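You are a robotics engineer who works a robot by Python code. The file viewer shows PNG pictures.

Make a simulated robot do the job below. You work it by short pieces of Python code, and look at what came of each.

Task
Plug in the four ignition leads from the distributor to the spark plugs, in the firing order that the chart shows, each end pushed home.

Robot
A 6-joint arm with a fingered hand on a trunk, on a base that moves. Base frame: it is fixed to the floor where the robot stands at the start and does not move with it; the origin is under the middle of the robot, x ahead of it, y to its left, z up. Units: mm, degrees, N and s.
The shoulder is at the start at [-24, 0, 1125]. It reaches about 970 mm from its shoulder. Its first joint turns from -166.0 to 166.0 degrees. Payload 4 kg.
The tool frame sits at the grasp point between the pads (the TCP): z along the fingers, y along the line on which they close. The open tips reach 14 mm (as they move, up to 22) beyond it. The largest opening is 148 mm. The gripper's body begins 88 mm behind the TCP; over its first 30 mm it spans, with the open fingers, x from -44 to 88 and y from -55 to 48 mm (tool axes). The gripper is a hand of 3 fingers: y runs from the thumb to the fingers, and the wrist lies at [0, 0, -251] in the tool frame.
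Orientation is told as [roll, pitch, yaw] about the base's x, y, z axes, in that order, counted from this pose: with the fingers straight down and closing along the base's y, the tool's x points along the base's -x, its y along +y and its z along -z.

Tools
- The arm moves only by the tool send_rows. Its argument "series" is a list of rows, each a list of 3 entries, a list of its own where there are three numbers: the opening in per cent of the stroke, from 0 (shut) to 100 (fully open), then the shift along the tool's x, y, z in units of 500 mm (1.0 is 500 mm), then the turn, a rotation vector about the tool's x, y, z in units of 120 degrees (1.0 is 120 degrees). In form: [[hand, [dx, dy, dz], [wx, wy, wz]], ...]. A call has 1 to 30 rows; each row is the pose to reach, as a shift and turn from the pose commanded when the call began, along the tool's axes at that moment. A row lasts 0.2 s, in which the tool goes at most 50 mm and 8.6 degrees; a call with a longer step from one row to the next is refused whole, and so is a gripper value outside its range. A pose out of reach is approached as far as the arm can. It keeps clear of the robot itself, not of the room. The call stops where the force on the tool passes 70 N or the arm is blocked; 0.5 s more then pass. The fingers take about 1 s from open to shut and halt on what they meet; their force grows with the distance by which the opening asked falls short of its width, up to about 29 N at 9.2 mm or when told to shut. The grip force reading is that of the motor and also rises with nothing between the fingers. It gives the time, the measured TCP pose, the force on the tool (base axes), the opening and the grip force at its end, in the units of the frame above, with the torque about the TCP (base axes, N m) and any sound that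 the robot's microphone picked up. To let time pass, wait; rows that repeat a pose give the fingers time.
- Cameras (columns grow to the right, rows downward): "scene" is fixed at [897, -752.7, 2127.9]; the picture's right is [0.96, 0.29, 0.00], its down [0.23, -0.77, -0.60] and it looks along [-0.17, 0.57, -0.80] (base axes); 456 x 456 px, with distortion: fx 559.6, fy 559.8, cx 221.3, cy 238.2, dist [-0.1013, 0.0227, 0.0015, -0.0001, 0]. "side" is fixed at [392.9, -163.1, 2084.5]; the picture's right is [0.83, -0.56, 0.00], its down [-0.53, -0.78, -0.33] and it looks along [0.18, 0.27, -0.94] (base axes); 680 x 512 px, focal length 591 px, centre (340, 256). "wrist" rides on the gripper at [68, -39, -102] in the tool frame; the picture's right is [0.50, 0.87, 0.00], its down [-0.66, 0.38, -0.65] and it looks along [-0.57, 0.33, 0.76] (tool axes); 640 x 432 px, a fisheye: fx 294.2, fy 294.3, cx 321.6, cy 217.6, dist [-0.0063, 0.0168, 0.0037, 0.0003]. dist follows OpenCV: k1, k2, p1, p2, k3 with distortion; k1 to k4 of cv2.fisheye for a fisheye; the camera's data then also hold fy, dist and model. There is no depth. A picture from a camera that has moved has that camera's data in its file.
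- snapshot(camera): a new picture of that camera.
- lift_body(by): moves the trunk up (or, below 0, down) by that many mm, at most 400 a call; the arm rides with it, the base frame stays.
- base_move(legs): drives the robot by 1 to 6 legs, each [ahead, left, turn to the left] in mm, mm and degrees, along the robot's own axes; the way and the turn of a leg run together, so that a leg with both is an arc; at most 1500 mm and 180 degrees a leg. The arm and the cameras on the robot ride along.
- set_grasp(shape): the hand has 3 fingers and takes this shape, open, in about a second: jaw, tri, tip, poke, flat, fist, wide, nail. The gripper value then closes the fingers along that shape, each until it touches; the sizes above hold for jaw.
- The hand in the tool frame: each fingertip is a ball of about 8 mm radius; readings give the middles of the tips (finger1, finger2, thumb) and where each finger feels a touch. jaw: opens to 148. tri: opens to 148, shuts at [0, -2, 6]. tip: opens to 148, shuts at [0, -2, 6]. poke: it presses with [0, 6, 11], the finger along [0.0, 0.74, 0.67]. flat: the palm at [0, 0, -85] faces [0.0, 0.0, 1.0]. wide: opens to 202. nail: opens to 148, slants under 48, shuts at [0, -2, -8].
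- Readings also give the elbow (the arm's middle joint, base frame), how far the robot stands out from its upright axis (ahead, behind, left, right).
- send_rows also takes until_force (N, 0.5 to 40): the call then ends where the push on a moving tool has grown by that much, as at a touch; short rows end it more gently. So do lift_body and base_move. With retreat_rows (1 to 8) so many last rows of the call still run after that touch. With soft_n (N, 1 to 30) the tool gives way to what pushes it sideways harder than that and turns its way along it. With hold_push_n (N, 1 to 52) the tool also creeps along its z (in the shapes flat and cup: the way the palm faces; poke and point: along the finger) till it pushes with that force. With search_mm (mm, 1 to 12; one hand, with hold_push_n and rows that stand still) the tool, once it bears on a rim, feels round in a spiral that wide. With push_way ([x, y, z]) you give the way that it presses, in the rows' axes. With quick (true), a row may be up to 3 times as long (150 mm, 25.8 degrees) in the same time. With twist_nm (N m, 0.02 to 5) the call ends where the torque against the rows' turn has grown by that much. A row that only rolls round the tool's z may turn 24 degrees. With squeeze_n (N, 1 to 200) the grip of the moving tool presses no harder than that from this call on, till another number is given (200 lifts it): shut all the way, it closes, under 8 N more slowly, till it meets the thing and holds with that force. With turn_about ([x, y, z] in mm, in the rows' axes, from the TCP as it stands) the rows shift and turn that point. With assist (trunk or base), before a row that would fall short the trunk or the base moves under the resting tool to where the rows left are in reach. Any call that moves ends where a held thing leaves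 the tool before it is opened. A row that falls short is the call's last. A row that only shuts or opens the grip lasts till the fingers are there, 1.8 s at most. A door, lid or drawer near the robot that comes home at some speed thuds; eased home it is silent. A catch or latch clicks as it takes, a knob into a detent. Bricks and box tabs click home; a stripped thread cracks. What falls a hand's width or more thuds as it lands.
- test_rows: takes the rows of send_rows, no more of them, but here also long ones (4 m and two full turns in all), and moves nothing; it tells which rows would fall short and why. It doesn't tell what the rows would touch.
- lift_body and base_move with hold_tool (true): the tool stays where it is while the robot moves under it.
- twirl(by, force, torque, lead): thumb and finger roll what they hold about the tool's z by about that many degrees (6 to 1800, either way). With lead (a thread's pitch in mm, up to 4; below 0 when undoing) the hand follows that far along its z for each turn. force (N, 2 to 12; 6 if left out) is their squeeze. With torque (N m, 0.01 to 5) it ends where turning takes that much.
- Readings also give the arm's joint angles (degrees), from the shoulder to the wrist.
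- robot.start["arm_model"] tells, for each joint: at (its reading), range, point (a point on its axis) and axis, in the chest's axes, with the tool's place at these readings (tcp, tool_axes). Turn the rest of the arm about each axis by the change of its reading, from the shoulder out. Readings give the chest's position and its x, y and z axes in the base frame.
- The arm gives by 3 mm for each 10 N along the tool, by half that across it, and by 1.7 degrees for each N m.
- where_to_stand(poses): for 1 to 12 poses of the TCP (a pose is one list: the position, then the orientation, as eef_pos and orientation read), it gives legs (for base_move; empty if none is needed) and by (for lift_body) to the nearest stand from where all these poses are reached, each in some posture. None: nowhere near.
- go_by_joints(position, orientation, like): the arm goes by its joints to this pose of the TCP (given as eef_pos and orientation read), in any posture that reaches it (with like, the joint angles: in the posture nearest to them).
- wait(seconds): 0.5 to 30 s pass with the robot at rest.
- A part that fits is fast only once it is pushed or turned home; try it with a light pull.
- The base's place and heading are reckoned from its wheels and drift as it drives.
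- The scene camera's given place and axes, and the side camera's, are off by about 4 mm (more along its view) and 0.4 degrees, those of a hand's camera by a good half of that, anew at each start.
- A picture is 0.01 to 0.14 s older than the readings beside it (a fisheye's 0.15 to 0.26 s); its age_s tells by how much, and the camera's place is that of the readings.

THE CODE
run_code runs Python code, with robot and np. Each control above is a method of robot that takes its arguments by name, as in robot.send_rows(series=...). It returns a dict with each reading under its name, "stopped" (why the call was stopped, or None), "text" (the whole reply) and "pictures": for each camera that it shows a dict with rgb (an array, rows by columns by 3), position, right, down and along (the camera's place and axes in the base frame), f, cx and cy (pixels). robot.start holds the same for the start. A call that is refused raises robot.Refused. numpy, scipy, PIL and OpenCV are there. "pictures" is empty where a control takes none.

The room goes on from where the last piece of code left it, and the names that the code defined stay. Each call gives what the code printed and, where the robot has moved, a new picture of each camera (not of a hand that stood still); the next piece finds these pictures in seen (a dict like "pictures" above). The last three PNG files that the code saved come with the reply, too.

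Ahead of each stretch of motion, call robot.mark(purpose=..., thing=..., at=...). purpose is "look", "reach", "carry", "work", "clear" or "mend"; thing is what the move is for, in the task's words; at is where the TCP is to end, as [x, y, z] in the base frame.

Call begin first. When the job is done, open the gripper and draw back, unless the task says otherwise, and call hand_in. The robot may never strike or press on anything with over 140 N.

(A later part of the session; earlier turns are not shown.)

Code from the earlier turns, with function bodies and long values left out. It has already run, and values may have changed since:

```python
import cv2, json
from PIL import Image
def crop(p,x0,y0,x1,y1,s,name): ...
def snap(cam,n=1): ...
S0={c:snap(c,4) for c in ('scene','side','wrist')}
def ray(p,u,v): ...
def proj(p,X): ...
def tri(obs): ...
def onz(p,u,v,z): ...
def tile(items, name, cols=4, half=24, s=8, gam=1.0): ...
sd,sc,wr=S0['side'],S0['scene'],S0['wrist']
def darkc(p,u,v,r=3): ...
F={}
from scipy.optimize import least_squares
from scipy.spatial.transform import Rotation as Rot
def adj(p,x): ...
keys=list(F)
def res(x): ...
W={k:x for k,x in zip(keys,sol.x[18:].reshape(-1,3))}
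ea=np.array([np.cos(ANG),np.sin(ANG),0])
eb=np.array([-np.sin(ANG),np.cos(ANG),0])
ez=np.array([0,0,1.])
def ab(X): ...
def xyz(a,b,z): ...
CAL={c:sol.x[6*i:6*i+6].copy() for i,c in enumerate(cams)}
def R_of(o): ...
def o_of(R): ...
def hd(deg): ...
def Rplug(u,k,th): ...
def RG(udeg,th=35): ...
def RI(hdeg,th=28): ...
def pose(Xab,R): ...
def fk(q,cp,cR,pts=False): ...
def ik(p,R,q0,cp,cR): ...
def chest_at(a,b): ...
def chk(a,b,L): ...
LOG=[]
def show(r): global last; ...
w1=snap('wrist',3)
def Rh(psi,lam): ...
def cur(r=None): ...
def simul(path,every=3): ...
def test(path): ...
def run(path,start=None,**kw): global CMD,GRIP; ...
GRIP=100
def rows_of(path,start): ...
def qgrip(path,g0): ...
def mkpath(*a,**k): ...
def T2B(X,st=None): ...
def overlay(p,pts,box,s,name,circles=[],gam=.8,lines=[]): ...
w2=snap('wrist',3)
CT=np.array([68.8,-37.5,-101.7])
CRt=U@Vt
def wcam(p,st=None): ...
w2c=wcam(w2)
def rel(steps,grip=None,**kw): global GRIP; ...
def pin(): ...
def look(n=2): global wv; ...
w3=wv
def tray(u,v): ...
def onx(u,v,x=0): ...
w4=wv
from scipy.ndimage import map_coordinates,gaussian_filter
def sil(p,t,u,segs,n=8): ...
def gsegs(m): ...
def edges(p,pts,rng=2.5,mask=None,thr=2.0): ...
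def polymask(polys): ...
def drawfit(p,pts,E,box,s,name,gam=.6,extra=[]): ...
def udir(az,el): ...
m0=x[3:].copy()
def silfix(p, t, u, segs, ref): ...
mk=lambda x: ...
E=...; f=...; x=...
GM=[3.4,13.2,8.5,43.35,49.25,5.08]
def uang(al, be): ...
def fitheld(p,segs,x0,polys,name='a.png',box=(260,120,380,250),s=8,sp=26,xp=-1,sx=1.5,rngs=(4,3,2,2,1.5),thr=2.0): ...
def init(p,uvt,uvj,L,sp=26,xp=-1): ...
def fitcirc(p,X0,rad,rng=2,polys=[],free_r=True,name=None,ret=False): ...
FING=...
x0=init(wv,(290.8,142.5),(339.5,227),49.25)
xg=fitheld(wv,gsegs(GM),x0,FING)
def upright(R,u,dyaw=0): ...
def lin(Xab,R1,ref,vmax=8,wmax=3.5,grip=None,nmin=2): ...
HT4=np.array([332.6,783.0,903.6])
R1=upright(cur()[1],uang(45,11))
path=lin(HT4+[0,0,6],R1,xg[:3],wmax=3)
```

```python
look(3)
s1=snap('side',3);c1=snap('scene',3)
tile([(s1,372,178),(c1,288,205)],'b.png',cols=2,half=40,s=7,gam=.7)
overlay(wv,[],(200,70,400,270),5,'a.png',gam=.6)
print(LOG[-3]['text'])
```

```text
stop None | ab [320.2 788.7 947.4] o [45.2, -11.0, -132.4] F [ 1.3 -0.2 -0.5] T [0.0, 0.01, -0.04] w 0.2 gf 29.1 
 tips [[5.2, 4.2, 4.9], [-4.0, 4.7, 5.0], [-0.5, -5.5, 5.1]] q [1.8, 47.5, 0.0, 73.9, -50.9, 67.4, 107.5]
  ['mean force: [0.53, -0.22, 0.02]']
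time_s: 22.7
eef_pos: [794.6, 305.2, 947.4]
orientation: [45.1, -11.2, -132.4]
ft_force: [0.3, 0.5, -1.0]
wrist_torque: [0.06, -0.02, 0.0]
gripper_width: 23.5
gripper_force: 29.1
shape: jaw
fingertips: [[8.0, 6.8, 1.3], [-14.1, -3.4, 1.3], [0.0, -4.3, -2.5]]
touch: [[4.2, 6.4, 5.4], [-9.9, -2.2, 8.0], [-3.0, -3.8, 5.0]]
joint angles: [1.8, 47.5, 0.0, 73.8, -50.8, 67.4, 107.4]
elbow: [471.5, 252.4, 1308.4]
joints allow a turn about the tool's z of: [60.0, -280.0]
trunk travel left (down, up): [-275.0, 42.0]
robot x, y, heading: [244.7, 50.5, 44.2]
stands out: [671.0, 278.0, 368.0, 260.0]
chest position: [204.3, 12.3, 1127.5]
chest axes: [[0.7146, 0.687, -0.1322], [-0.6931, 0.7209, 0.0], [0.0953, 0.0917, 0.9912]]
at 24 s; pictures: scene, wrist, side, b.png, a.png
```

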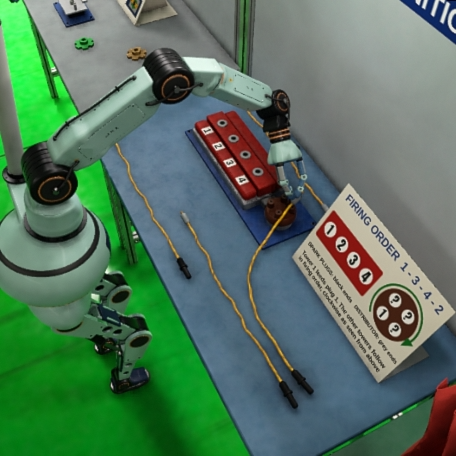

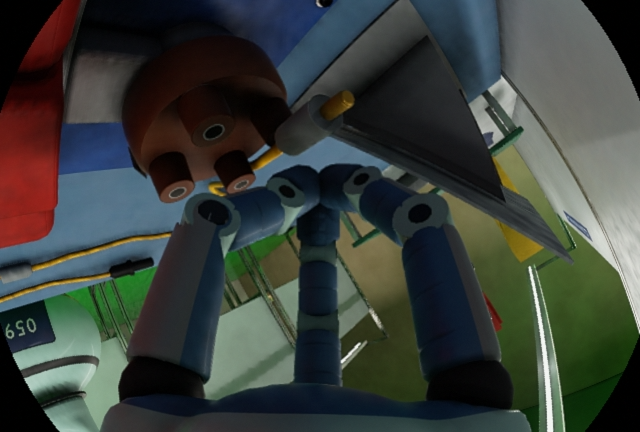

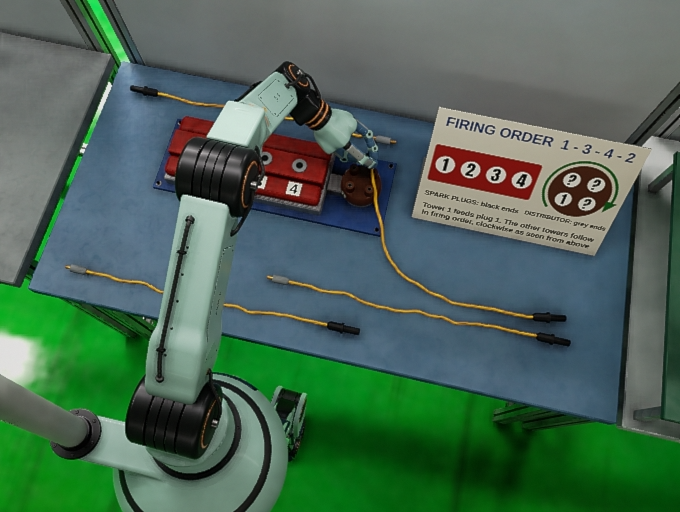

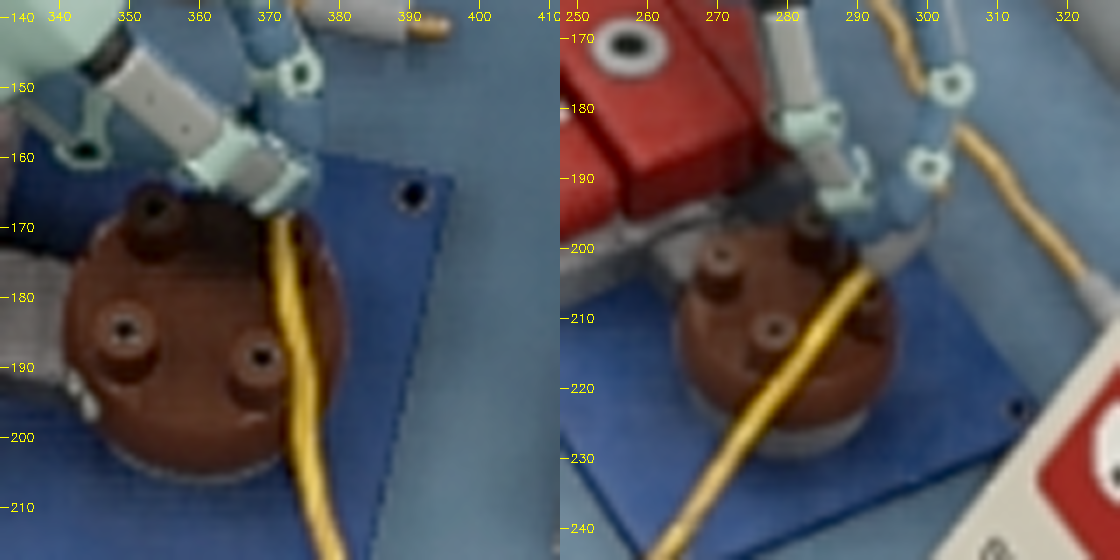

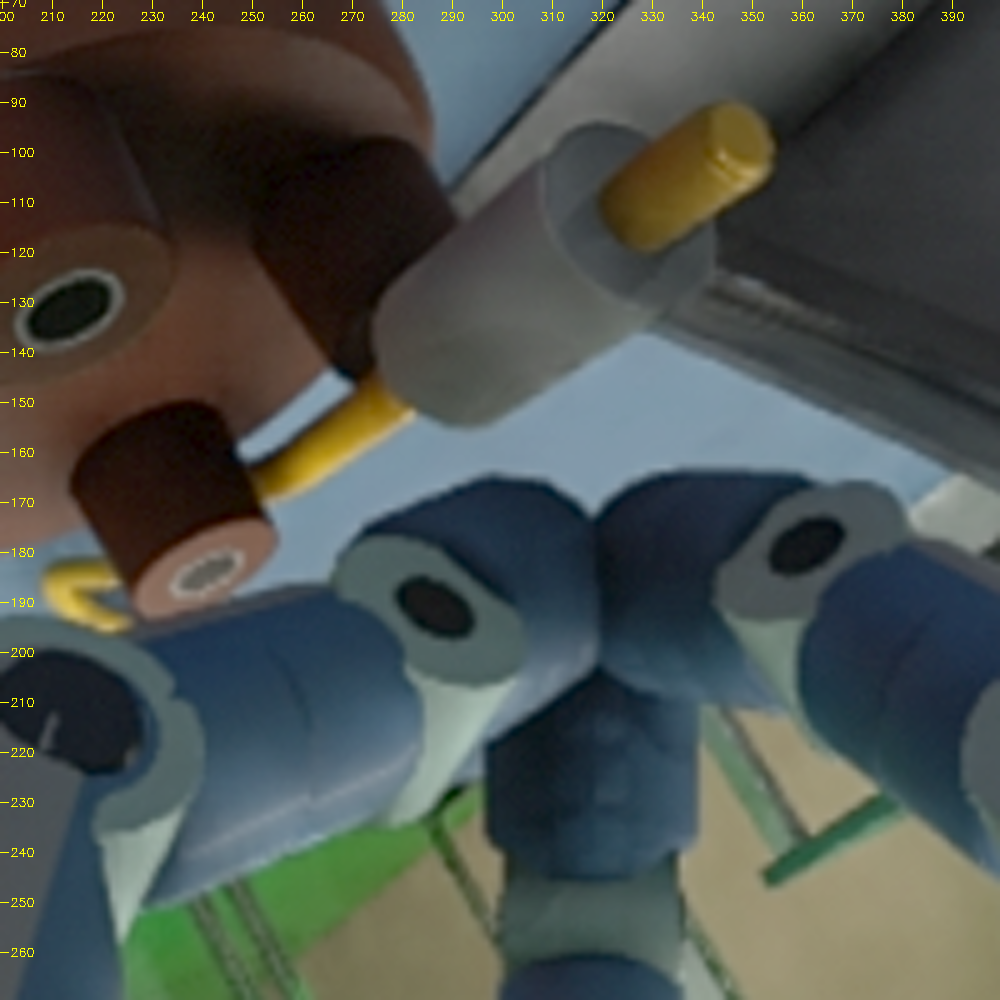

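```python
w5=wv
def gsegs2(m):
    rp,Lp,rb,Lc,L,rt=m
    return [('side',1.5,rp,Lp-1,rp),('rim',0.8,rp,'far'),('rim',Lp,rb,'near'),('rim',Lp,rb,'far'),('side',Lp,rb,Lc,rb),('rim',Lc,rb,'near')]
def fitfree(p,segs,x0,polys=[],name='a.png',box=(260,80,370,170),s=8,rngs=(4,3,2,2,1.5),zfix=None,elfix=None,thr=2.):
    x=np.array(x0,float);mask=polymask(polys)
    mk=lambda x:sil(p,xyz(*x[:3]),udir(*x[3:5]),segs)
    for rg in rngs:
        E=edges(p,mk(x),rg,mask,thr)
        def f(x):
            A=proj(p,[a[0] for a in mk(x)])
            return np.r_[[(A[i]-e)@nn for i,e,nn in E],0 if zfix is None else (x[2]-zfix)*5,0 if elfix is None else (x[4]-elfix)*3]
        s_=least_squares(f,x,loss='cauchy',f_scale=.5);x=s_.x
    drawfit(p,mk(x),E,box,s,name)
    print('tip',x[:3],'az,el',x[3:],'res',round(float(np.median(abs(f(x)))),2),len(E))
    return x
o,d=ray(wv,347,97.5)
best=None
for k in(105,112,120):
    t=ab(o+k*d);j=ab(onz(wv,288,143,909));e=t-j;print(t,j,np.linalg.norm(e),np.degrees(np.arctan2(e[1],e[0])),np.degrees(np.arcsin(e[2]/np.linalg.norm(e))))
t=ab(o+112*d);e=t-j
xb=fitfree(wv,gsegs2(GM),[*t,np.degrees(np.arctan2(e[1],e[0])),np.degrees(np.arcsin(e[2]/np.linalg.norm(e)))],rngs=(6,5,4,3,2,1.5))
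for z in(900,902,904):
    c=[fitcirc(wv,ab(onz(wv,*uv,z)),3.7,1.2)[0] for uv in((213,131.7),(241,184),(178,192.5))]
    print(z,c,np.linalg.norm(c[0]-c[1])/2**.5,np.linalg.norm(c[0]-c[2]),np.linalg.norm(c[1]-c[2]))
```

```text
[305.4 831.2 929.9] [333.2 783.4 909. ] 59.12565524467938 120.13620599694465 20.712215715384964
[311.4 829.5 926.7] [333.2 783.4 909. ] 53.988939298038396 115.2977203412703 19.106766004595762
[318.2 827.6 923. ] [333.2 783.4 909. ] 48.69047814366016 108.73467471857617 16.673805688090244
tip [312.1 829.4 926.4] az,el [108.6  18.2] res 0.22 98
900 [array([292.4, 779.3, 900. ]), array([338.6, 733.5, 900. ]), array([292.3, 732.8, 900. ])] 46.01575463283632 46.492119161591724 46.29584002179134
902 [array([290.4, 781.3, 902. ]), array([335.5, 736.6, 902. ]), array([290.3, 736. , 902. ])] 44.84649310398063 45.31029444724242 45.11529871840071
904 [array([288.5, 783.3, 904. ]), array([332.3, 739.8, 904. ]), array([288.4, 739.1, 904. ])] 43.66761385307185 44.12395611746002 43.933182932514164
at 24 s; pictures: a.png
```

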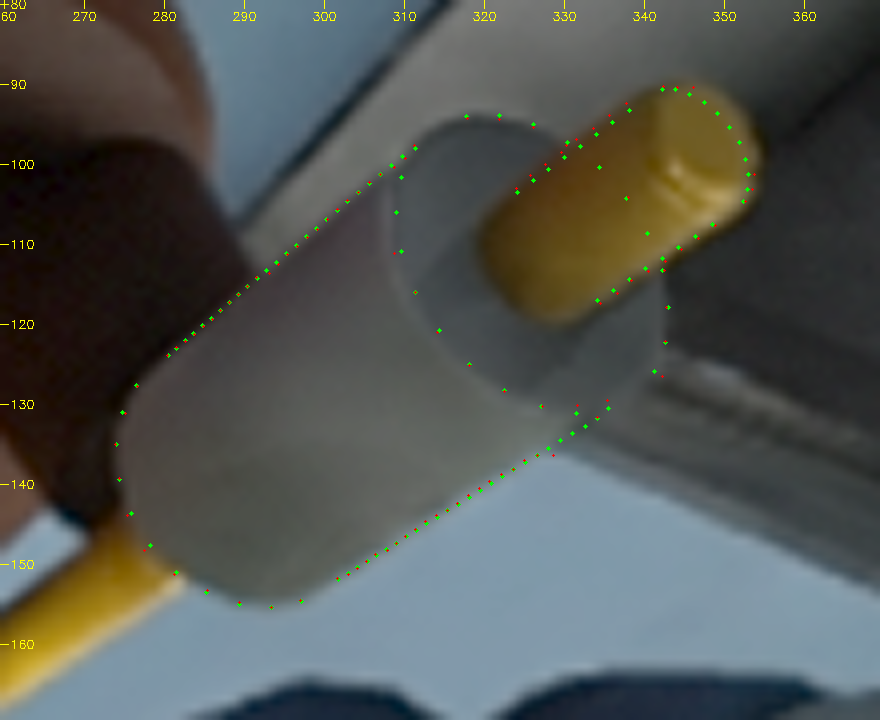

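```python
ub=udir(108.6,18.2);kb=np.cross(np.cross(ub,ez),ub);kb/=np.linalg.norm(kb)
pinchB=xyz(*xb[:3])-35.5*ub
TW={'T1':np.array([288.4,739.1,903.8]),'T2':np.array([332.4,739.7,903.8]),'T3':np.array([288.5,783.3,903.8]),'T4':np.array([332.5,783.6,903.8])}
def Rz(d):return Rot.from_euler('z',d,degrees=True).as_matrix()
def fingerpts(p,R,r):
    out=[]
    for ang_ in(30,150,-90):
        e=np.array([np.cos(np.radians(ang_)),np.sin(np.radians(ang_)),0])
        ch=[e*(r+2)+[0,0,6],e*(r+15)+[0,0,-10],e*(r*.45+45)+[0,0,-34],e*35+[0,0,-88]]
        for a_,b_ in zip(ch[:-1],ch[1:]):
            for f in np.linspace(0,1,6):out.append(p+R@(a_+(b_-a_)*f))
    return ab(np.array(out))
def clear(P):
    d={}
    for k,t in TW.items():
        dr=np.clip(np.hypot(P[:,0]-t[0],P[:,1]-t[1])-10,0,None);dz=np.clip(P[:,2]-t[2],0,None);d[k]=round(float(np.hypot(dr,dz).min()-10),1)
    return d
cp=np.array(last['chest position']);cR=np.array(last['chest axes']).T
for th in(40,45,50):
  for top,roll in((0,0),(120,0),(120,15),(120,-15)):
    k2=Rot.from_rotvec(ub*np.radians(roll)).as_matrix()@kb
    Rv=Rplug(ub,k2,th);p=pinchB-2*k2-Rv@np.array([0,9.5,6]);R=Rv@Rz(-top)
    for seed in([5,30,0,100,-60,30,150],[5,30,0,100,60,-30,60],[5,30,0,100,-60,30,60]):
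        q,e=ik(p,R,seed,cp,cR)
        if e<1:break
    print(th,top,roll,q.round(),round(e,1),clear(fingerpts(p,R,24)),clear(fingerpts(p,R,19)))
```

```text
40 0 0 [ 35.  45.   0. 108. 119.  60.  21.] 0.0 {'T1': -2.8, 'T2': 19.0, 'T3': -3.5, 'T4': 4.9} {'T1': -1.6, 'T2': 18.1, 'T3': -0.3, 'T4': 3.5}
40 120 0 [ 35.  45.   0. 108. -61. -60.  81.] 0.0 {'T1': -2.8, 'T2': 19.0, 'T3': -3.5, 'T4': 4.9} {'T1': -1.6, 'T2': 18.1, 'T3': -0.3, 'T4': 3.5}
40 120 15 [ 37.  49.   0. 100. -75. -65. 102.] 0.0 {'T1': 7.7, 'T2': 20.5, 'T3': 2.8, 'T4': 3.1} {'T1': 8.9, 'T2': 19.9, 'T3': 5.5, 'T4': 1.0}
40 120 -15 [ 31.  43.   0. 115. -44. -61.  59.] 0.0 {'T1': -10.0, 'T2': 18.5, 'T3': -8.9, 'T4': 7.6} {'T1': -10.0, 'T2': 17.8, 'T3': -5.8, 'T4': 6.6}
45 0 0 [ 34.  43.   0. 108. 116.  54.  25.] 0.0 {'T1': 0.6, 'T2': 21.4, 'T3': -2.8, 'T4': 4.9} {'T1': 1.8, 'T2': 20.7, 'T3': 0.5, 'T4': 3.8}
45 120 0 [ 34.  43.   0. 108. -64. -54.  85.] 0.0 {'T1': 0.6, 'T2': 21.4, 'T3': -2.8, 'T4': 4.9} {'T1': 1.8, 'T2': 20.7, 'T3': 0.5, 'T4': 3.8}
45 120 15 [ 37.  47.   0.  99. -80. -61. 107.] 0.0 {'T1': 10.6, 'T2': 23.0, 'T3': 2.9, 'T4': 3.0} {'T1': 12.3, 'T2': 22.1, 'T3': 5.8, 'T4': 1.2}
45 120 -15 [ 30.  41.   0. 115. -44. -53.  61.] 0.0 {'T1': -10.0, 'T2': 21.4, 'T3': -9.0, 'T4': 7.5} {'T1': -9.6, 'T2': 20.4, 'T3': -5.3, 'T4': 6.7}
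50 0 0 [ 33.  41.   0. 107. 112.  48.  30.] 0.0 {'T1': 3.5, 'T2': 23.8, 'T3': -2.3, 'T4': 4.9} {'T1': 5.2, 'T2': 22.8, 'T3': 1.1, 'T4': 4.0}
50 120 0 [ 33.  41.   0. 107. -68. -48.  90.] 0.0 {'T1': 3.5, 'T2': 23.8, 'T3': -2.3, 'T4': 4.9} {'T1': 5.2, 'T2': 22.8, 'T3': 1.1, 'T4': 4.0}
50 120 15 [ 36.  45.   0.  97. -86. -57. 113.] 0.0 {'T1': 13.5, 'T2': 24.5, 'T3': 3.0, 'T4': 3.0} {'T1': 15.2, 'T2': 23.7, 'T3': 6.0, 'T4': 1.6}
50 120 -15 [ 28.  38.   0. 115. -44. -46.  63.] 0.0 {'T1': -7.5, 'T2': 23.7, 'T3': -8.5, 'T4': 7.5} {'T1': -5.9, 'T2': 23.0, 'T3': -4.6, 'T4': 6.7}
at 24 s; pictures: none, as the robot has not moved
```

```python
tile([(w4,28,301),(w4,300,21),(w5,20,272),(w5,132,267),(w5,178,192),(w1,541,143),(w3,157,77),(w3,283,268),(w2,181,75)],'a.png',cols=3,half=26,s=7,gam=.6)
```

```text
at 24 s; pictures: a.png
```

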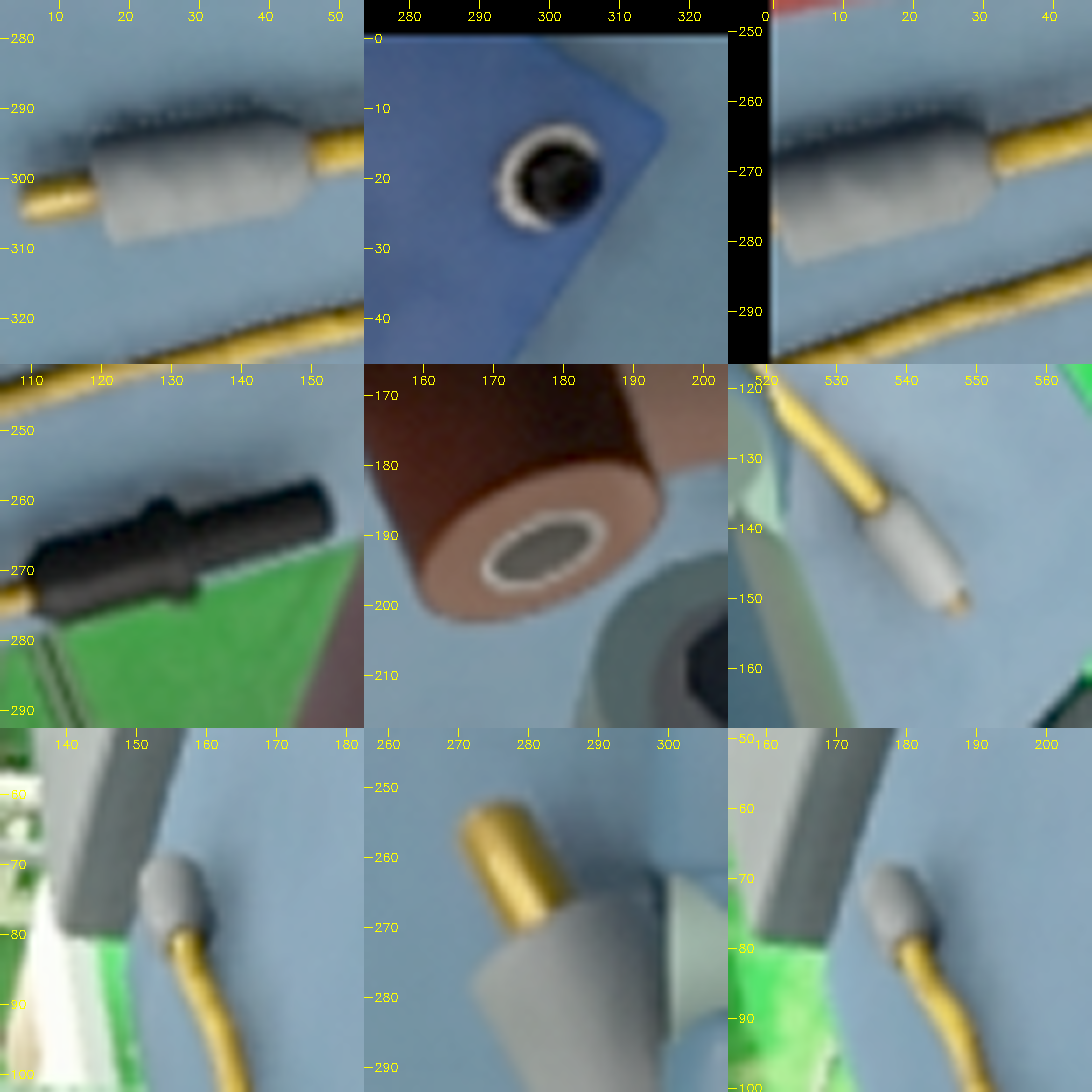

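```python
VIEWS={'w1':(w1,cur(LOG[0])),'w2':(w2,w2c['st']),'w3':(w3,w3['st']),'w4':(w4,w4['st']),'w5':(w5,w5['st'])}
OBS={'w1':dict(P4=(205.3,194),P3=(257.3,216.3),P2=(307.1,236.6),P1=(351.3,254.6),h2=(121.8,72.5),h1=(413.8,211.3),Bgj=(265.8,55.3),Bgt=(302.5,72.9),Cgj=(269,5.5),Cgt=(305.9,23.4),Dbj=(370.7,292.2),Dbt=(393.7,299),Agj=(535.5,136.3),Agt=(547.8,151.2)),
'w2':dict(Bgt=(343.8,141.5),Bgj=(388,198.3),Cgj=(356,291),Agj=(180.4,80.5)),
'w3':dict(Bgt=tuple(proj(w3,xyz(127.35,573.73,827.5))),Bgj=tuple(proj(w3,xyz(176.6,574.14,827.5))),Cgt=(275,255.7),Agj=(156.6,81.4)),
'w4':dict(T4=tuple(proj(w4,xyz(334.5,781.8,902))),T3=tuple(proj(w4,xyz(289.6,781.4,902))),h3=(301.4,20.5),Cgj=(46,297),Cgt=(4.3,303.8)),
'w5':dict(T3=tuple(proj(w5,xyz(288.5,783.3,904))),T2=tuple(proj(w5,xyz(332.3,739.8,904))),T1=(177.2,192),Cgj=(31.5,267.5),Abj=(110.3,273),Abt=(152.3,261.3))}
def wview(p,st,he,dn=np.zeros(6)):
    pp,R=st;pp=pp+dn[:3];R=Rot.from_rotvec(np.radians(dn[3:])).as_matrix()@R
    Cr=CRt@Rot.from_rotvec(np.radians(he[3:])).as_matrix().T;q=dict(p);q['position']=pp+R@(CT+he[:3])
    q['right'],q['down'],q['along']=R@Cr[0],R@Cr[1],R@Cr[2];q['st']=(pp,R);return q
def BA():
    vs=list(OBS);nv=len(vs)
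    def res(x):
        C={'scene':adj(S0['scene'],x[0:6]),'side':adj(S0['side'],x[6:12])};he=x[12:18]
        C['wrist']=wview(wr,cur(robot.start),he,x[18:24])
        for i,v in enumerate(vs):C[v]=wview(*VIEWS[v],he,x[24+6*i:30+6*i])
        X=dict(zip(keys,x[24+6*nv:].reshape(-1,3)));r=[]
        for c in('scene','side','wrist'):
            ks=[k for k in keys if c in F[k]]
            r+=list(((proj(C[c],[X[k] for k in ks])-np.array([F[k][c] for k in ks]))/.4).ravel())
        for v in vs:
            ks=list(OBS[v]);r+=list(((proj(C[v],[X[k] for k in ks])-np.array([OBS[v][k] for k in ks]))/.5).ravel())
        r+=list(x[:24]/np.array([6,6,5,.5,.5,.7]*2+[2,2,2,.25,.25,.25]+[5,5,1.2,.1,.1,.7]))
        r+=list(x[24:24+6*nv]/np.tile([.9,.9,.9,.1,.1,.1],nv))
        r.append((CRt[0]@he[:3])/.5)
        return np.array(r)
    x0=np.r_[CAL['scene'],CAL['side'],np.zeros(12+6*nv),np.array([W[k] for k in keys]).ravel()]
    s=least_squares(res,x0,loss='soft_l1',max_nfev=30);x=s.x
    sd_=np.sqrt(np.diag(np.linalg.inv(s.jac.T@s.jac)))
    print('cost',s.cost,'he',x[12:18].round(2).tolist(),'sd',sd_[12:18].round(2).tolist(),'in cam axes',CRt@x[12:15]);print('w0',x[18:24].round(2).tolist())
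    for i,v in enumerate(vs):print(v,ab(x[24+6*i:27+6*i]),x[27+6*i:30+6*i].round(2).tolist())
    return x,dict(zip(keys,x[24+6*nv:].reshape(-1,3)))
xs,W2=BA()
for k in W2:print(k,ab(W2[k]))
```

```text
cost 30.09668097557244 he [1.94, -0.91, 1.2, -0.34, -0.14, -0.09] sd [0.83, 0.59, 0.82, 0.12, 0.11, 0.14] in cam axes [ 0.2 -2.4 -0.5]
w0 [1.84, 1.08, -1.9, -0.03, -0.06, 0.42]
w1 [-0.2 -0.4  0.3] [0.02, 0.07, -0.12]
w2 [ 0.2  0.7 -0.1] [0.0, -0.01, 0.02]
w3 [-0.2 -0.5  0.3] [-0.01, -0.02, -0.02]
w4 [ 0.3  0.1 -0.2] [0.0, -0.02, 0.03]
w5 [-0.2  0.1  0.3] [-0.03, 0.08, -0.0]
Agj [-241.4  434.7  827.8]
Agt [-290.3  434.3  827.5]
Abj [310.2 439.1 830.5]
Abt [381.4 439.6 830.5]
Bgj [175.9 575.  827.7]
Bgt [126.1 574.9 826.9]
Bbj [728.5 578.  831.4]
Bbt [798.3 577.3 832.4]
Cgj [203.1 515.1 827.4]
Cgt [153.1 514.4 827.2]
Cbj [755.  518.1 830.7]
Cbt [825.2 517.8 831.4]
Dgj [317.4 911.6 830.9]
Dbj [-235.7  909.1  831.6]
Dbt [-308.   910.4  829. ]
T1 [289.7 739.7 902.4]
T3 [289.6 784.1 902.4]
T4 [333.9 784.4 902.6]
T2 [333.8 740.3 902.9]
P1 [-71.3 761.  902.3]
P2 [  8.7 761.4 902. ]
P3 [ 88.9 761.7 902.5]
P4 [169.2 762.1 902.5]
h1 [-156.1  678.4  828.3]
h2 [368.  680.1 830. ]
h3 [367.5 846.3 831.1]
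at 24 s; pictures: none, as the robot has not moved
```

```python
he=xs[12:18];CT=CT+he[:3];CRt=CRt@Rot.from_rotvec(np.radians(he[3:])).as_matrix().T
CAL={'scene':xs[0:6],'side':xs[6:12]};sdc,scc=adj(sd,CAL['side']),adj(sc,CAL['scene']);W=W2
w3,w4,w5=[wcam(w,w['st']) for w in(w3,w4,w5)];wv=w5
x=np.array([126.5,574.5,180.4,*GM])
mk=lambda x:silfix(w3,xyz(x[0],x[1],827.3),udir(x[2],0),gsegs(x[3:]),gsegs(m0))
for it in range(3):
    E=edges(w3,mk(x),2)
    def f(x):
        A=proj(w3,[a[0] for a in mk(x)]);return np.array([(A[i]-e)@nn for i,e,nn in E])
    x=least_squares(f,x,loss='cauchy',f_scale=.4).x
print(x.round(2).tolist());GM=list(x[3:]);GM[0]=3.5
_=fitheld(w4,gsegs(GM),xg,FING,sp=35,sx=5)
xb=fitfree(w5,gsegs2(GM),xb)
for k in TW:TW[k]=ab(W[k])
ub=udir(*xb[3:]);kb=np.cross(np.cross(ub,ez),ub);kb/=np.linalg.norm(kb)
pinchB=xyz(*xb[:3])-34.5*ub;print(ab(pinchB))
k2=Rot.from_rotvec(ub*np.radians(8)).as_matrix()@kb
Rv=Rplug(ub,k2,45);PIN=np.array([0,9.5,6.]);p=pinchB-1*k2-Rv@PIN
print(clear(fingerpts(p,Rv,23)),clear(fingerpts(p,Rv,19)))
def wp(Xab,R,g,psi0):
    x=R[:,0];ps=np.degrees(np.arctan2(x@eb,x@ea))+90;ps+=360*round((psi0-ps)/360)
    la=np.degrees(np.arctan2(R[:,2]@hd(ps),-R[2,2]))
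    return (*Xab,ps,la,g,np.degrees(Rot.from_matrix(R@Rh(ps,la).T).as_rotvec()))
pre=ab(pinchB+28*k2)
path=mkpath([(320,780,975,-185,-5,20),(320,785,975,-215,40,20),wp(pre,Rv,21,-250)],ref=PIN,psi0=-180)
simul(path,2);test(path)
```

```text
[126.98, 575.6, 180.4, 3.38, 13.03, 8.5, 43.1, 49.01, 5.03]
tool tip [  3.8 -17.9  36.6] al,be [45.1 11.8] sd [0.3 0.2 0.5 0.9 0.7] pinch [-3.4  6.4 12.4] res 0.29 49
table tip [334.1 792.5 918.9] tilt a,b deg [-6.2 11.1]
tip [312.7 830.8 925.1] az,el [108.6  17.8] res 0.21 98
[323.1 799.7 914.5]
{'T1': 8.2, 'T2': 23.6, 'T3': 2.3, 'T4': 4.2} {'T1': 9.2, 'T2': 23.2, 'T3': 4.7, 'T4': 3.3}
0 [319. 788. 951.] [  3.  46.   0.  74. -48.  66. 106.] 0.0
2 [314. 784. 964.] [  6.  41.   0.  75. -34.  61.  99.] 0.0
4 [311. 781. 975.] [ 11.  38.   0.  75. -18.  59.  90.] 0.0
6 [310. 781. 980.] [17. 38.  0. 72. -2. 61. 81.] 0.0
8 [312. 782. 982.] [22. 40.  0. 69. 12. 66. 75.] 0.0
10 [313. 784. 984.] [26. 41.  0. 69. 25. 67. 72.] 0.0
12 [315. 786. 985.] [31. 41.  0. 73. 39. 66. 69.] 0.0
14 [317. 787. 986.] [34. 40.  0. 81. 53. 63. 64.] 0.0
16 [321. 789. 980.] [36. 40.  0. 89. 68. 60. 57.] 0.0
18 [326. 790. 968.] [37. 40.  0. 96. 85. 58. 49.] 0.0
20 [330. 792. 955.] [ 37.  41.   0. 103. 100.  57.  43.] 0.0
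21 [331. 792. 952.] [ 37.  41.   0. 104. 104.  57.  41.] 0.0
rows 22 max joint step 8.9
every row is in reach
fingertips at the last pose, as now bent (base frame): [[810.0, 300.0, 946.0], [801.0, 304.0, 947.0], [808.0, 305.0, 954.0]]
at 24 s; pictures: scene, wrist, side, a.png
```

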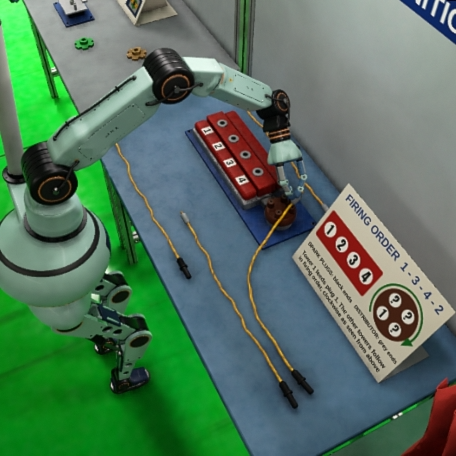

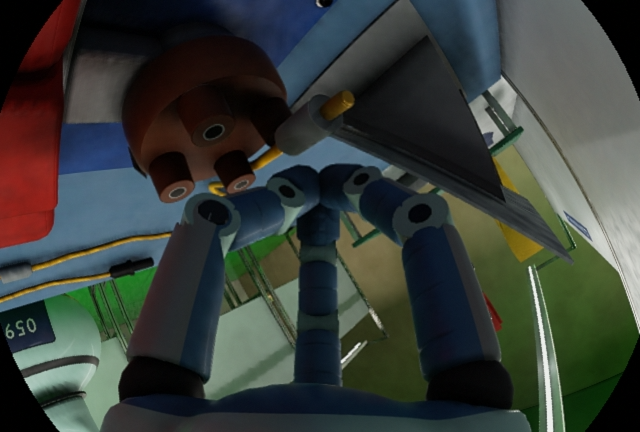

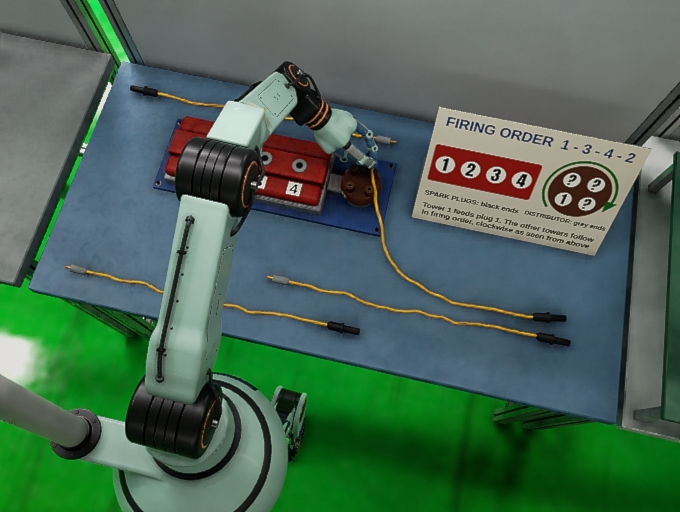

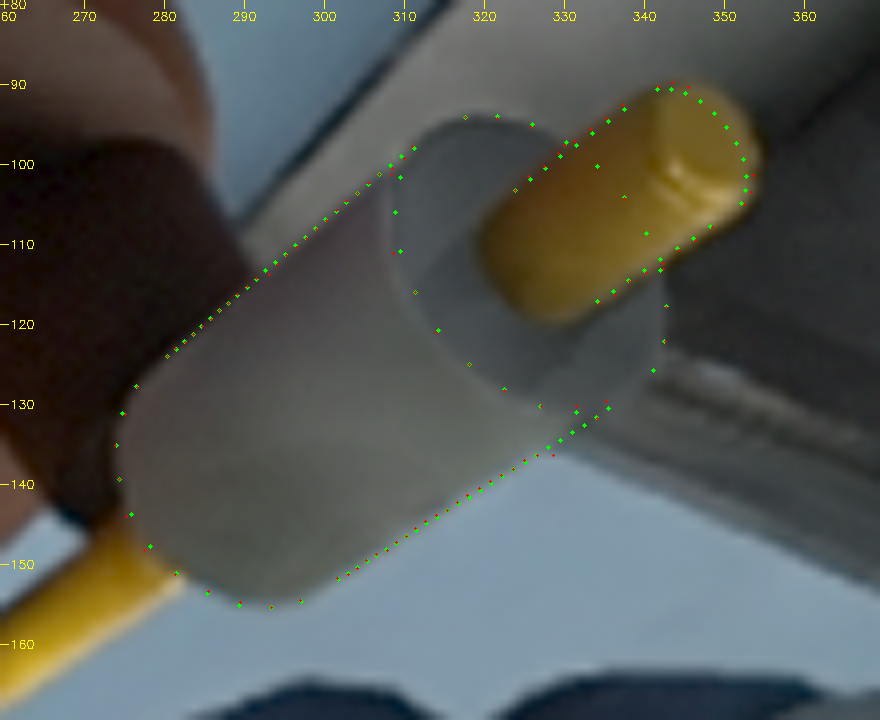

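```python
robot.mark(purpose='mend',thing='grey end of the first ignition lead',at=list(map(float,pinchB-Rv@PIN)))
run(path);look(3)
tB=xyz(*xb[:3])
drawfit(wv,sil(wv,tB,ub,gsegs(GM)),[],(220,70,440,290),5,'a.png',extra=[xyz(*t) for t in TW.values()])
```

```text
stop stopped in row 1: the held thing left the tool; the commanded pose is now the measured one | ab [319.8 789.1 947.4] o [45.3, -11.1, -132.4] F [-0.1  1.6 -0.4] T [-0.01, 0.0, -0.03] w 0.2 gf 28.6 
 tips [[5.2, 4.2, 4.9], [-4.0, 4.7, 5.0], [-0.5, -5.5, 5.1]] q [1.8, 47.6, 0.0, 73.7, -51.0, 67.6, 107.5]
  ["joints allow a turn about the tool's z of: [60.0, -280.0]", 'stopped in row 1: the held thing left the tool; the commanded pose is now the measured one']
stop None | ab [320.  788.8 947.4] o [45.3, -11.1, -132.4] F [-0.4 -0.6 -0.1] T [0.0, -0.02, 0.01] w 0.2 gf 28.9 
 tips [[5.2, 4.2, 4.9], [-4.0, 4.7, 5.0], [-0.5, -5.5, 5.1]] q [1.8, 47.6, 0.0, 73.8, -51.0, 67.6, 107.5]
  ['mean force: [-0.01, 0.0, 0.19]']
at 25 s; pictures: scene, wrist, side, a.png
```

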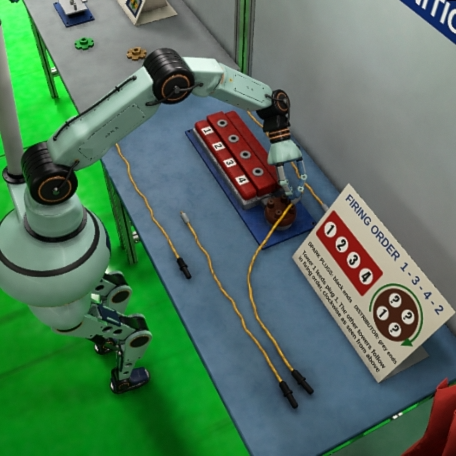

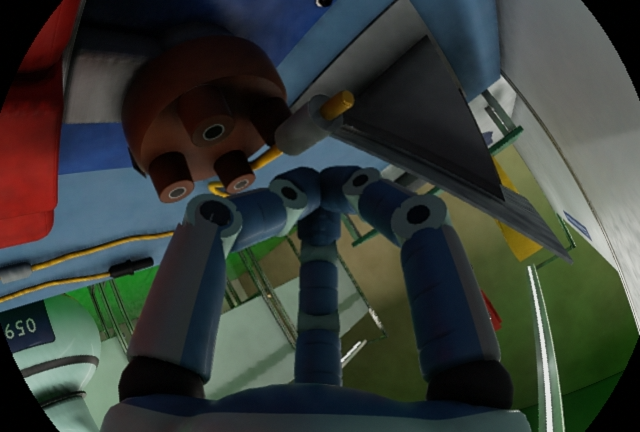

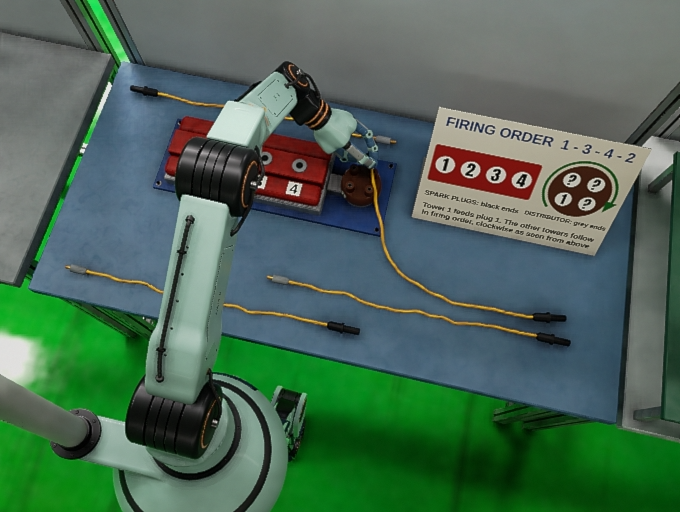

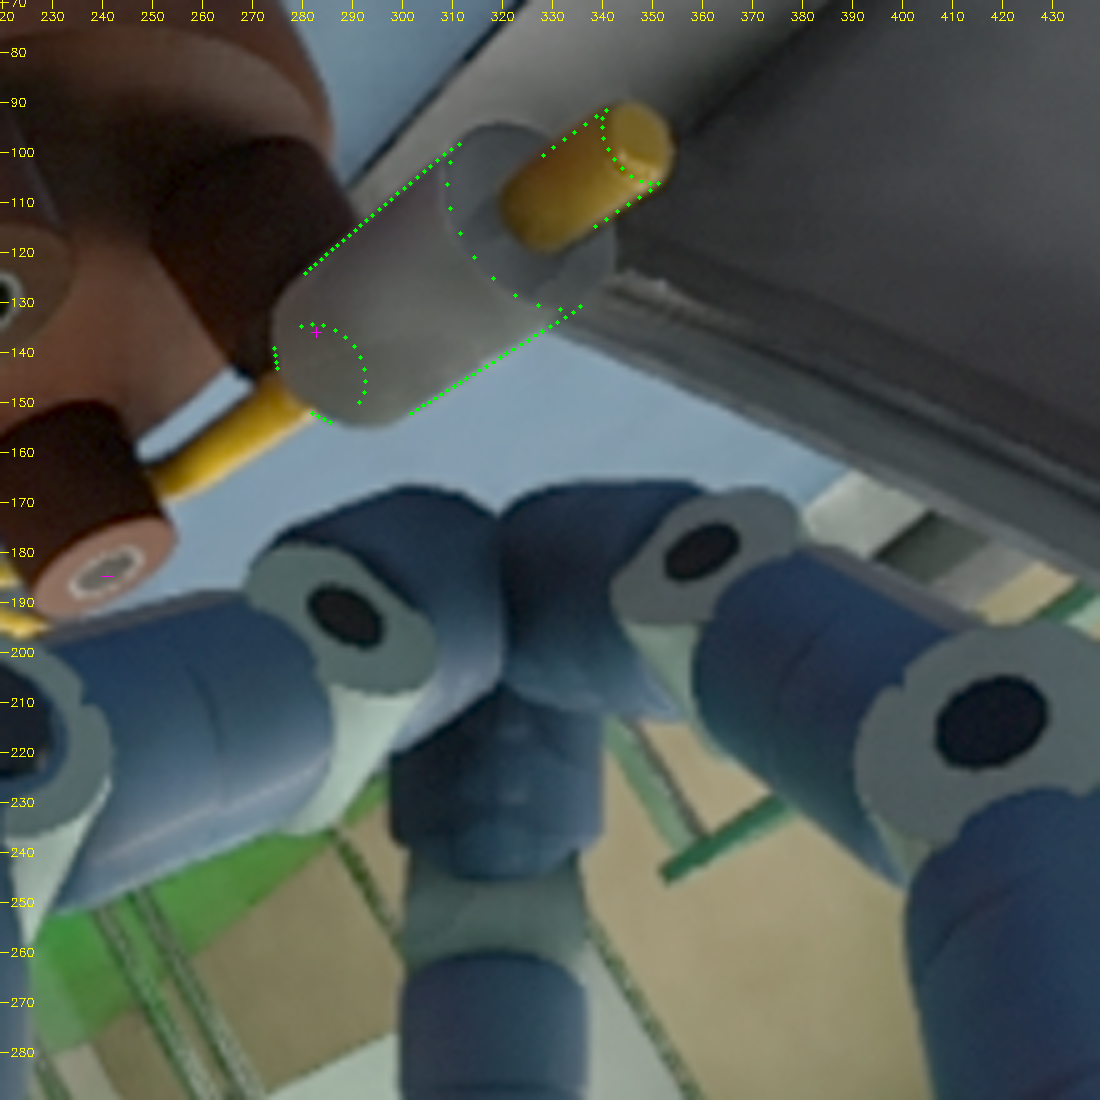

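```python
GRIP=21
path=mkpath([(320,780,975,-185,-5,21),(320,785,975,-215,40,21),wp(pre,Rv,21,-250)],ref=PIN,psi0=-180)
r=run(path);look(3)
drawfit(wv,sil(wv,tB,ub,gsegs(GM)),[],(220,70,440,290),5,'a.png',extra=[xyz(*t) for t in TW.values()])
```

```text
stop None | ab [330.8 791.1 951.2] o [-62.9, -7.9, 154.0] F [ 0.2 -0.3  0.1] T [-0.01, 0.0, 0.02] w 31.3 gf 0.1 
 tips [[20.5, 12.4, 6.6], [-19.7, 13.0, 6.1], [-0.4, -24.1, 5.6]] q [36.9, 41.3, 0.0, 104.2, 103.8, 56.7, 41.3]
  ["joints allow a turn about the tool's z of: [130.0, -210.0]"]
stop None | ab [330.7 791.1 951.3] o [-62.9, -7.9, 154.0] F [ 0.  -0.4  0.6] T [0.01, 0.0, 0.0] w 31.3 gf 0.0 
 tips [[20.5, 12.4, 6.6], [-19.7, 13.0, 6.1], [-0.4, -24.1, 5.6]] q [36.9, 41.3, 0.0, 104.2, 103.7, 56.7, 41.3]
  ['mean force: [-0.03, 0.15, -0.09]']
at 31 s; pictures: scene, wrist, side, a.png
```

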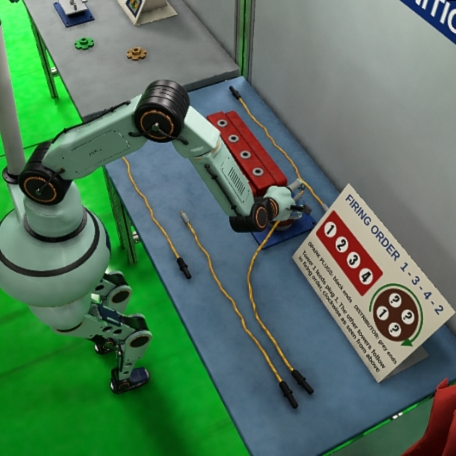

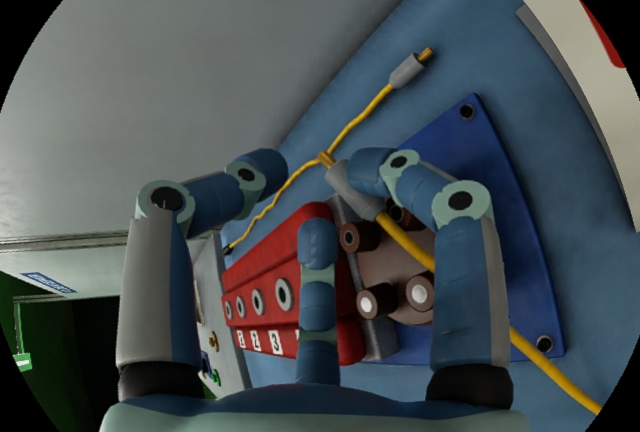

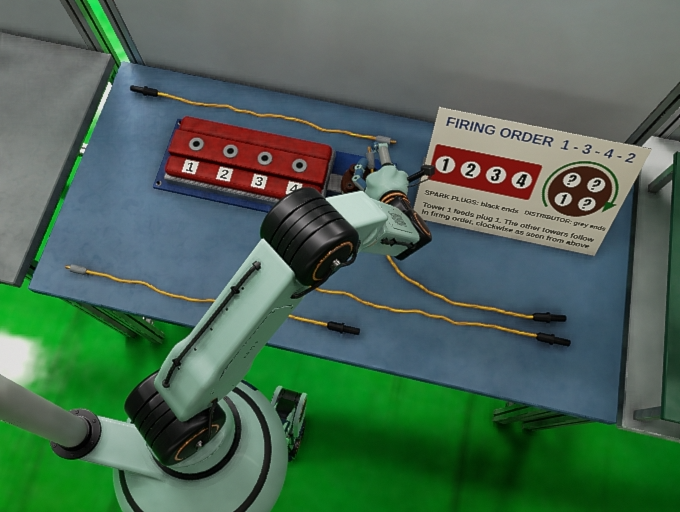

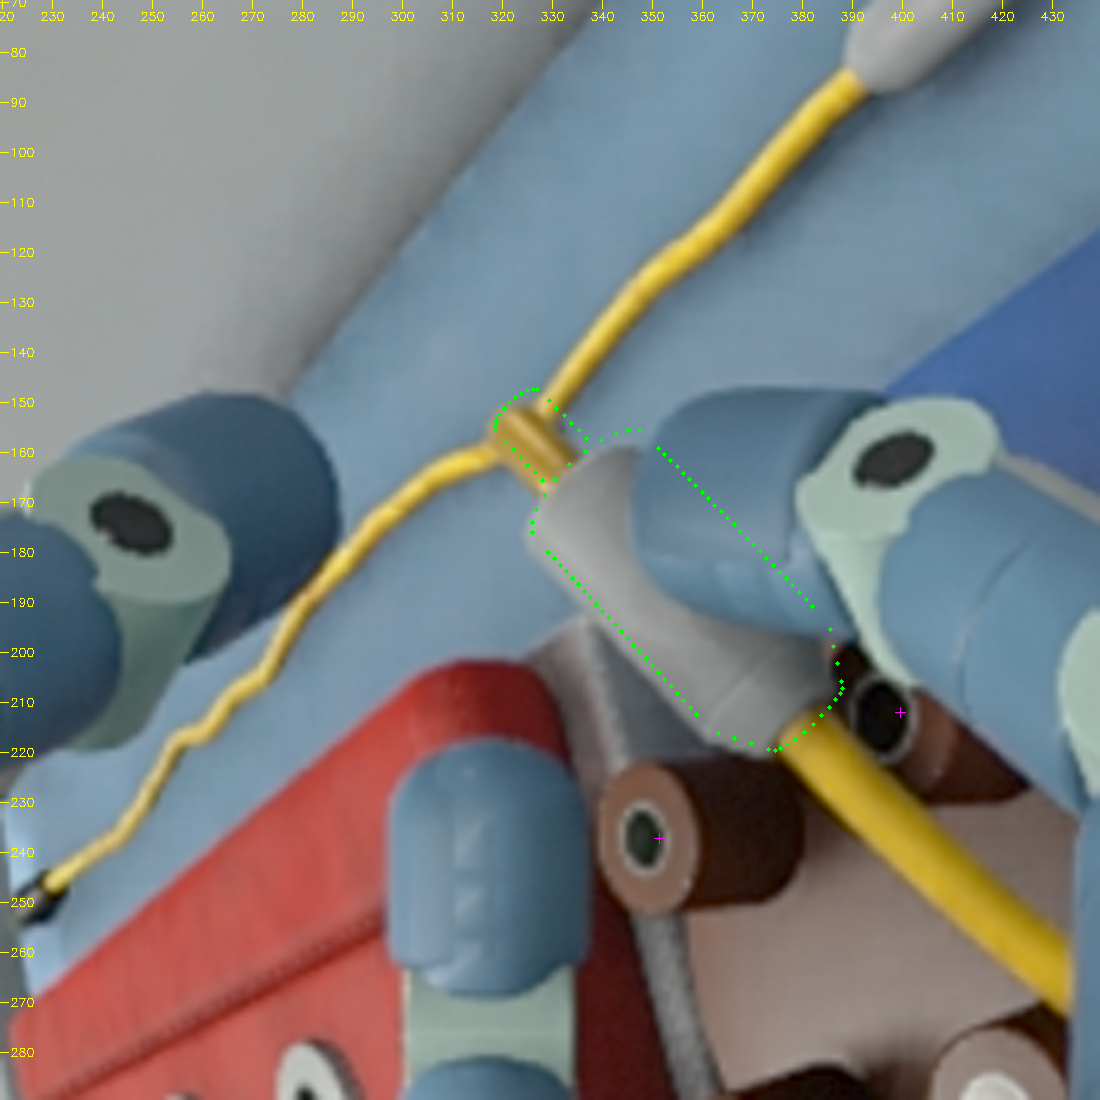

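```python
w6=wv
F1=[(345,180),(346,162),(355,149),(400,143),(440,160),(440,240),(400,210),(385,199),(365,196),(352,190)]
xb2=fitfree(wv,gsegs(GM),xb,[F1],box=(300,130,410,240),rngs=(4,3,2,2,1.5))
for k,uv in dict(T4=(396.3,213.5),T3=(348,237.5),T1=(367.5,304.5),T2=(419.5,294.5)).items():print(k,fitcirc(wv,ab(onz(wv,*uv,902.5)),3.7,1.2)[0],TW[k])
```

```text
tip [310.6 830.2 925.2] az,el [109.5  17.9] res 0.24 67
T4 [331.  784.9 902.5] [333.9 784.4 902.6]
T3 [286.5 784.8 902.5] [289.6 784.1 902.4]
T1 [286.8 740.4 902.5] [289.7 739.7 902.4]
T2 [331.6 739.5 902.5] [333.8 740.3 902.9]
at 31 s; pictures: a.png
```

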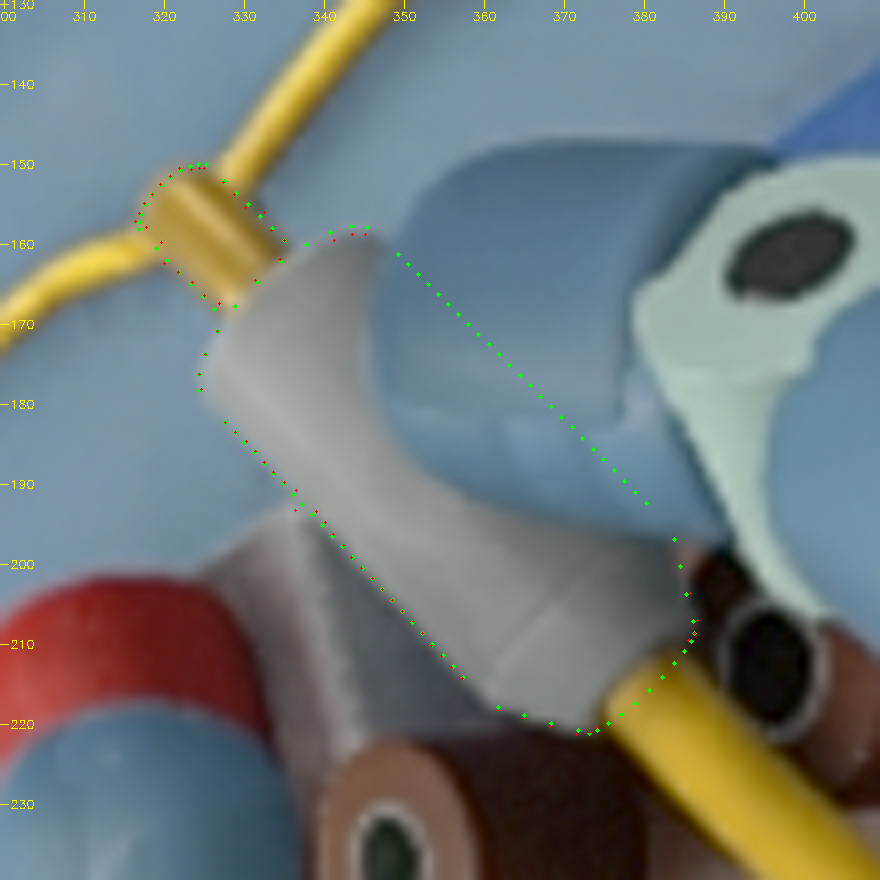

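```python
ub=udir(*xb2[3:]);kb=np.cross(np.cross(ub,ez),ub);kb/=np.linalg.norm(kb)
pinchB=xyz(*xb2[:3])-34.5*ub
k2=Rot.from_rotvec(ub*np.radians(8)).as_matrix()@kb
Rv=Rplug(ub,k2,44);tgt=pinchB-3*k2
TW0={k:v.copy() for k,v in TW.items()}
TW={k:v+[-2.5,0,0] for k,v in TW0.items()};print(clear(fingerpts(tgt-Rv@PIN,Rv,23.5)),clear(fingerpts(tgt-Rv@PIN,Rv,19)));TW=TW0
path=lin(ab(tgt),Rv,PIN,vmax=7)
robot.mark(purpose='mend',thing='grey end of the first ignition lead',at=list(map(float,path[-1][1])))
run(path);look(2)
print(pin(),ab(tgt))
xg=fitheld(wv,gsegs(GM),np.r_[(xyz(*xb2[:3])-cur()[0])@cur()[1],44,0],[[(345,180),(346,162),(355,149),(400,143),(440,160),(440,240),(400,210),(385,199),(365,196),(352,190)],[(295,262),(296,228),(305,218),(318,214),(333,220),(340,232),(340,262)],[(220,150),(275,144),(288,158),(290,182),(270,200),(220,220)]],sp=34.5,xp=0,sx=5)
```

```text
{'T1': 5.7, 'T2': 20.7, 'T3': 0.4, 'T4': 4.4} {'T1': 6.8, 'T2': 20.1, 'T3': 3.2, 'T4': 2.9}
stop None | ab [324.4 800.2 922.9] o [-63.9, -7.5, 155.3] F [-0.4 -0.2 -1.2] T [0.01, 0.03, -0.03] w 31.3 gf 0.0 
 tips [[20.5, 12.4, 6.6], [-19.7, 13.0, 6.1], [-0.4, -24.1, 5.6]] q [35.7, 45.9, 0.0, 102.0, 106.1, 57.9, 37.6]
  ["joints allow a turn about the tool's z of: [130.0, -210.0]"]
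stop None | ab [324.5 800.2 922.9] o [-63.9, -7.4, 155.2] F [-0.8 -0.2  0.7] T [0.03, 0.01, -0.03] w 31.3 gf 0.1 
 tips [[20.5, 12.4, 6.6], [-19.7, 13.0, 6.1], [-0.4, -24.1, 5.6]] q [35.7, 45.9, 0.0, 102.0, 106.1, 57.9, 37.6]
  ['mean force: [0.04, -0.04, -0.08]']
[322.7 800.8 911.8] [320.9 800.  911.7]
tool tip [ -0.8 -17.4  28.1] al,be [43.8 -0.3] sd [0.2 0.2 0.4 0.8 0.5] pinch [-0.6  6.4  3.1] res 0.14 65
table tip [311.8 830.5 926.3] tilt a,b deg [-18.7  51.3]
at 32 s; pictures: scene, wrist, side, a.png
```

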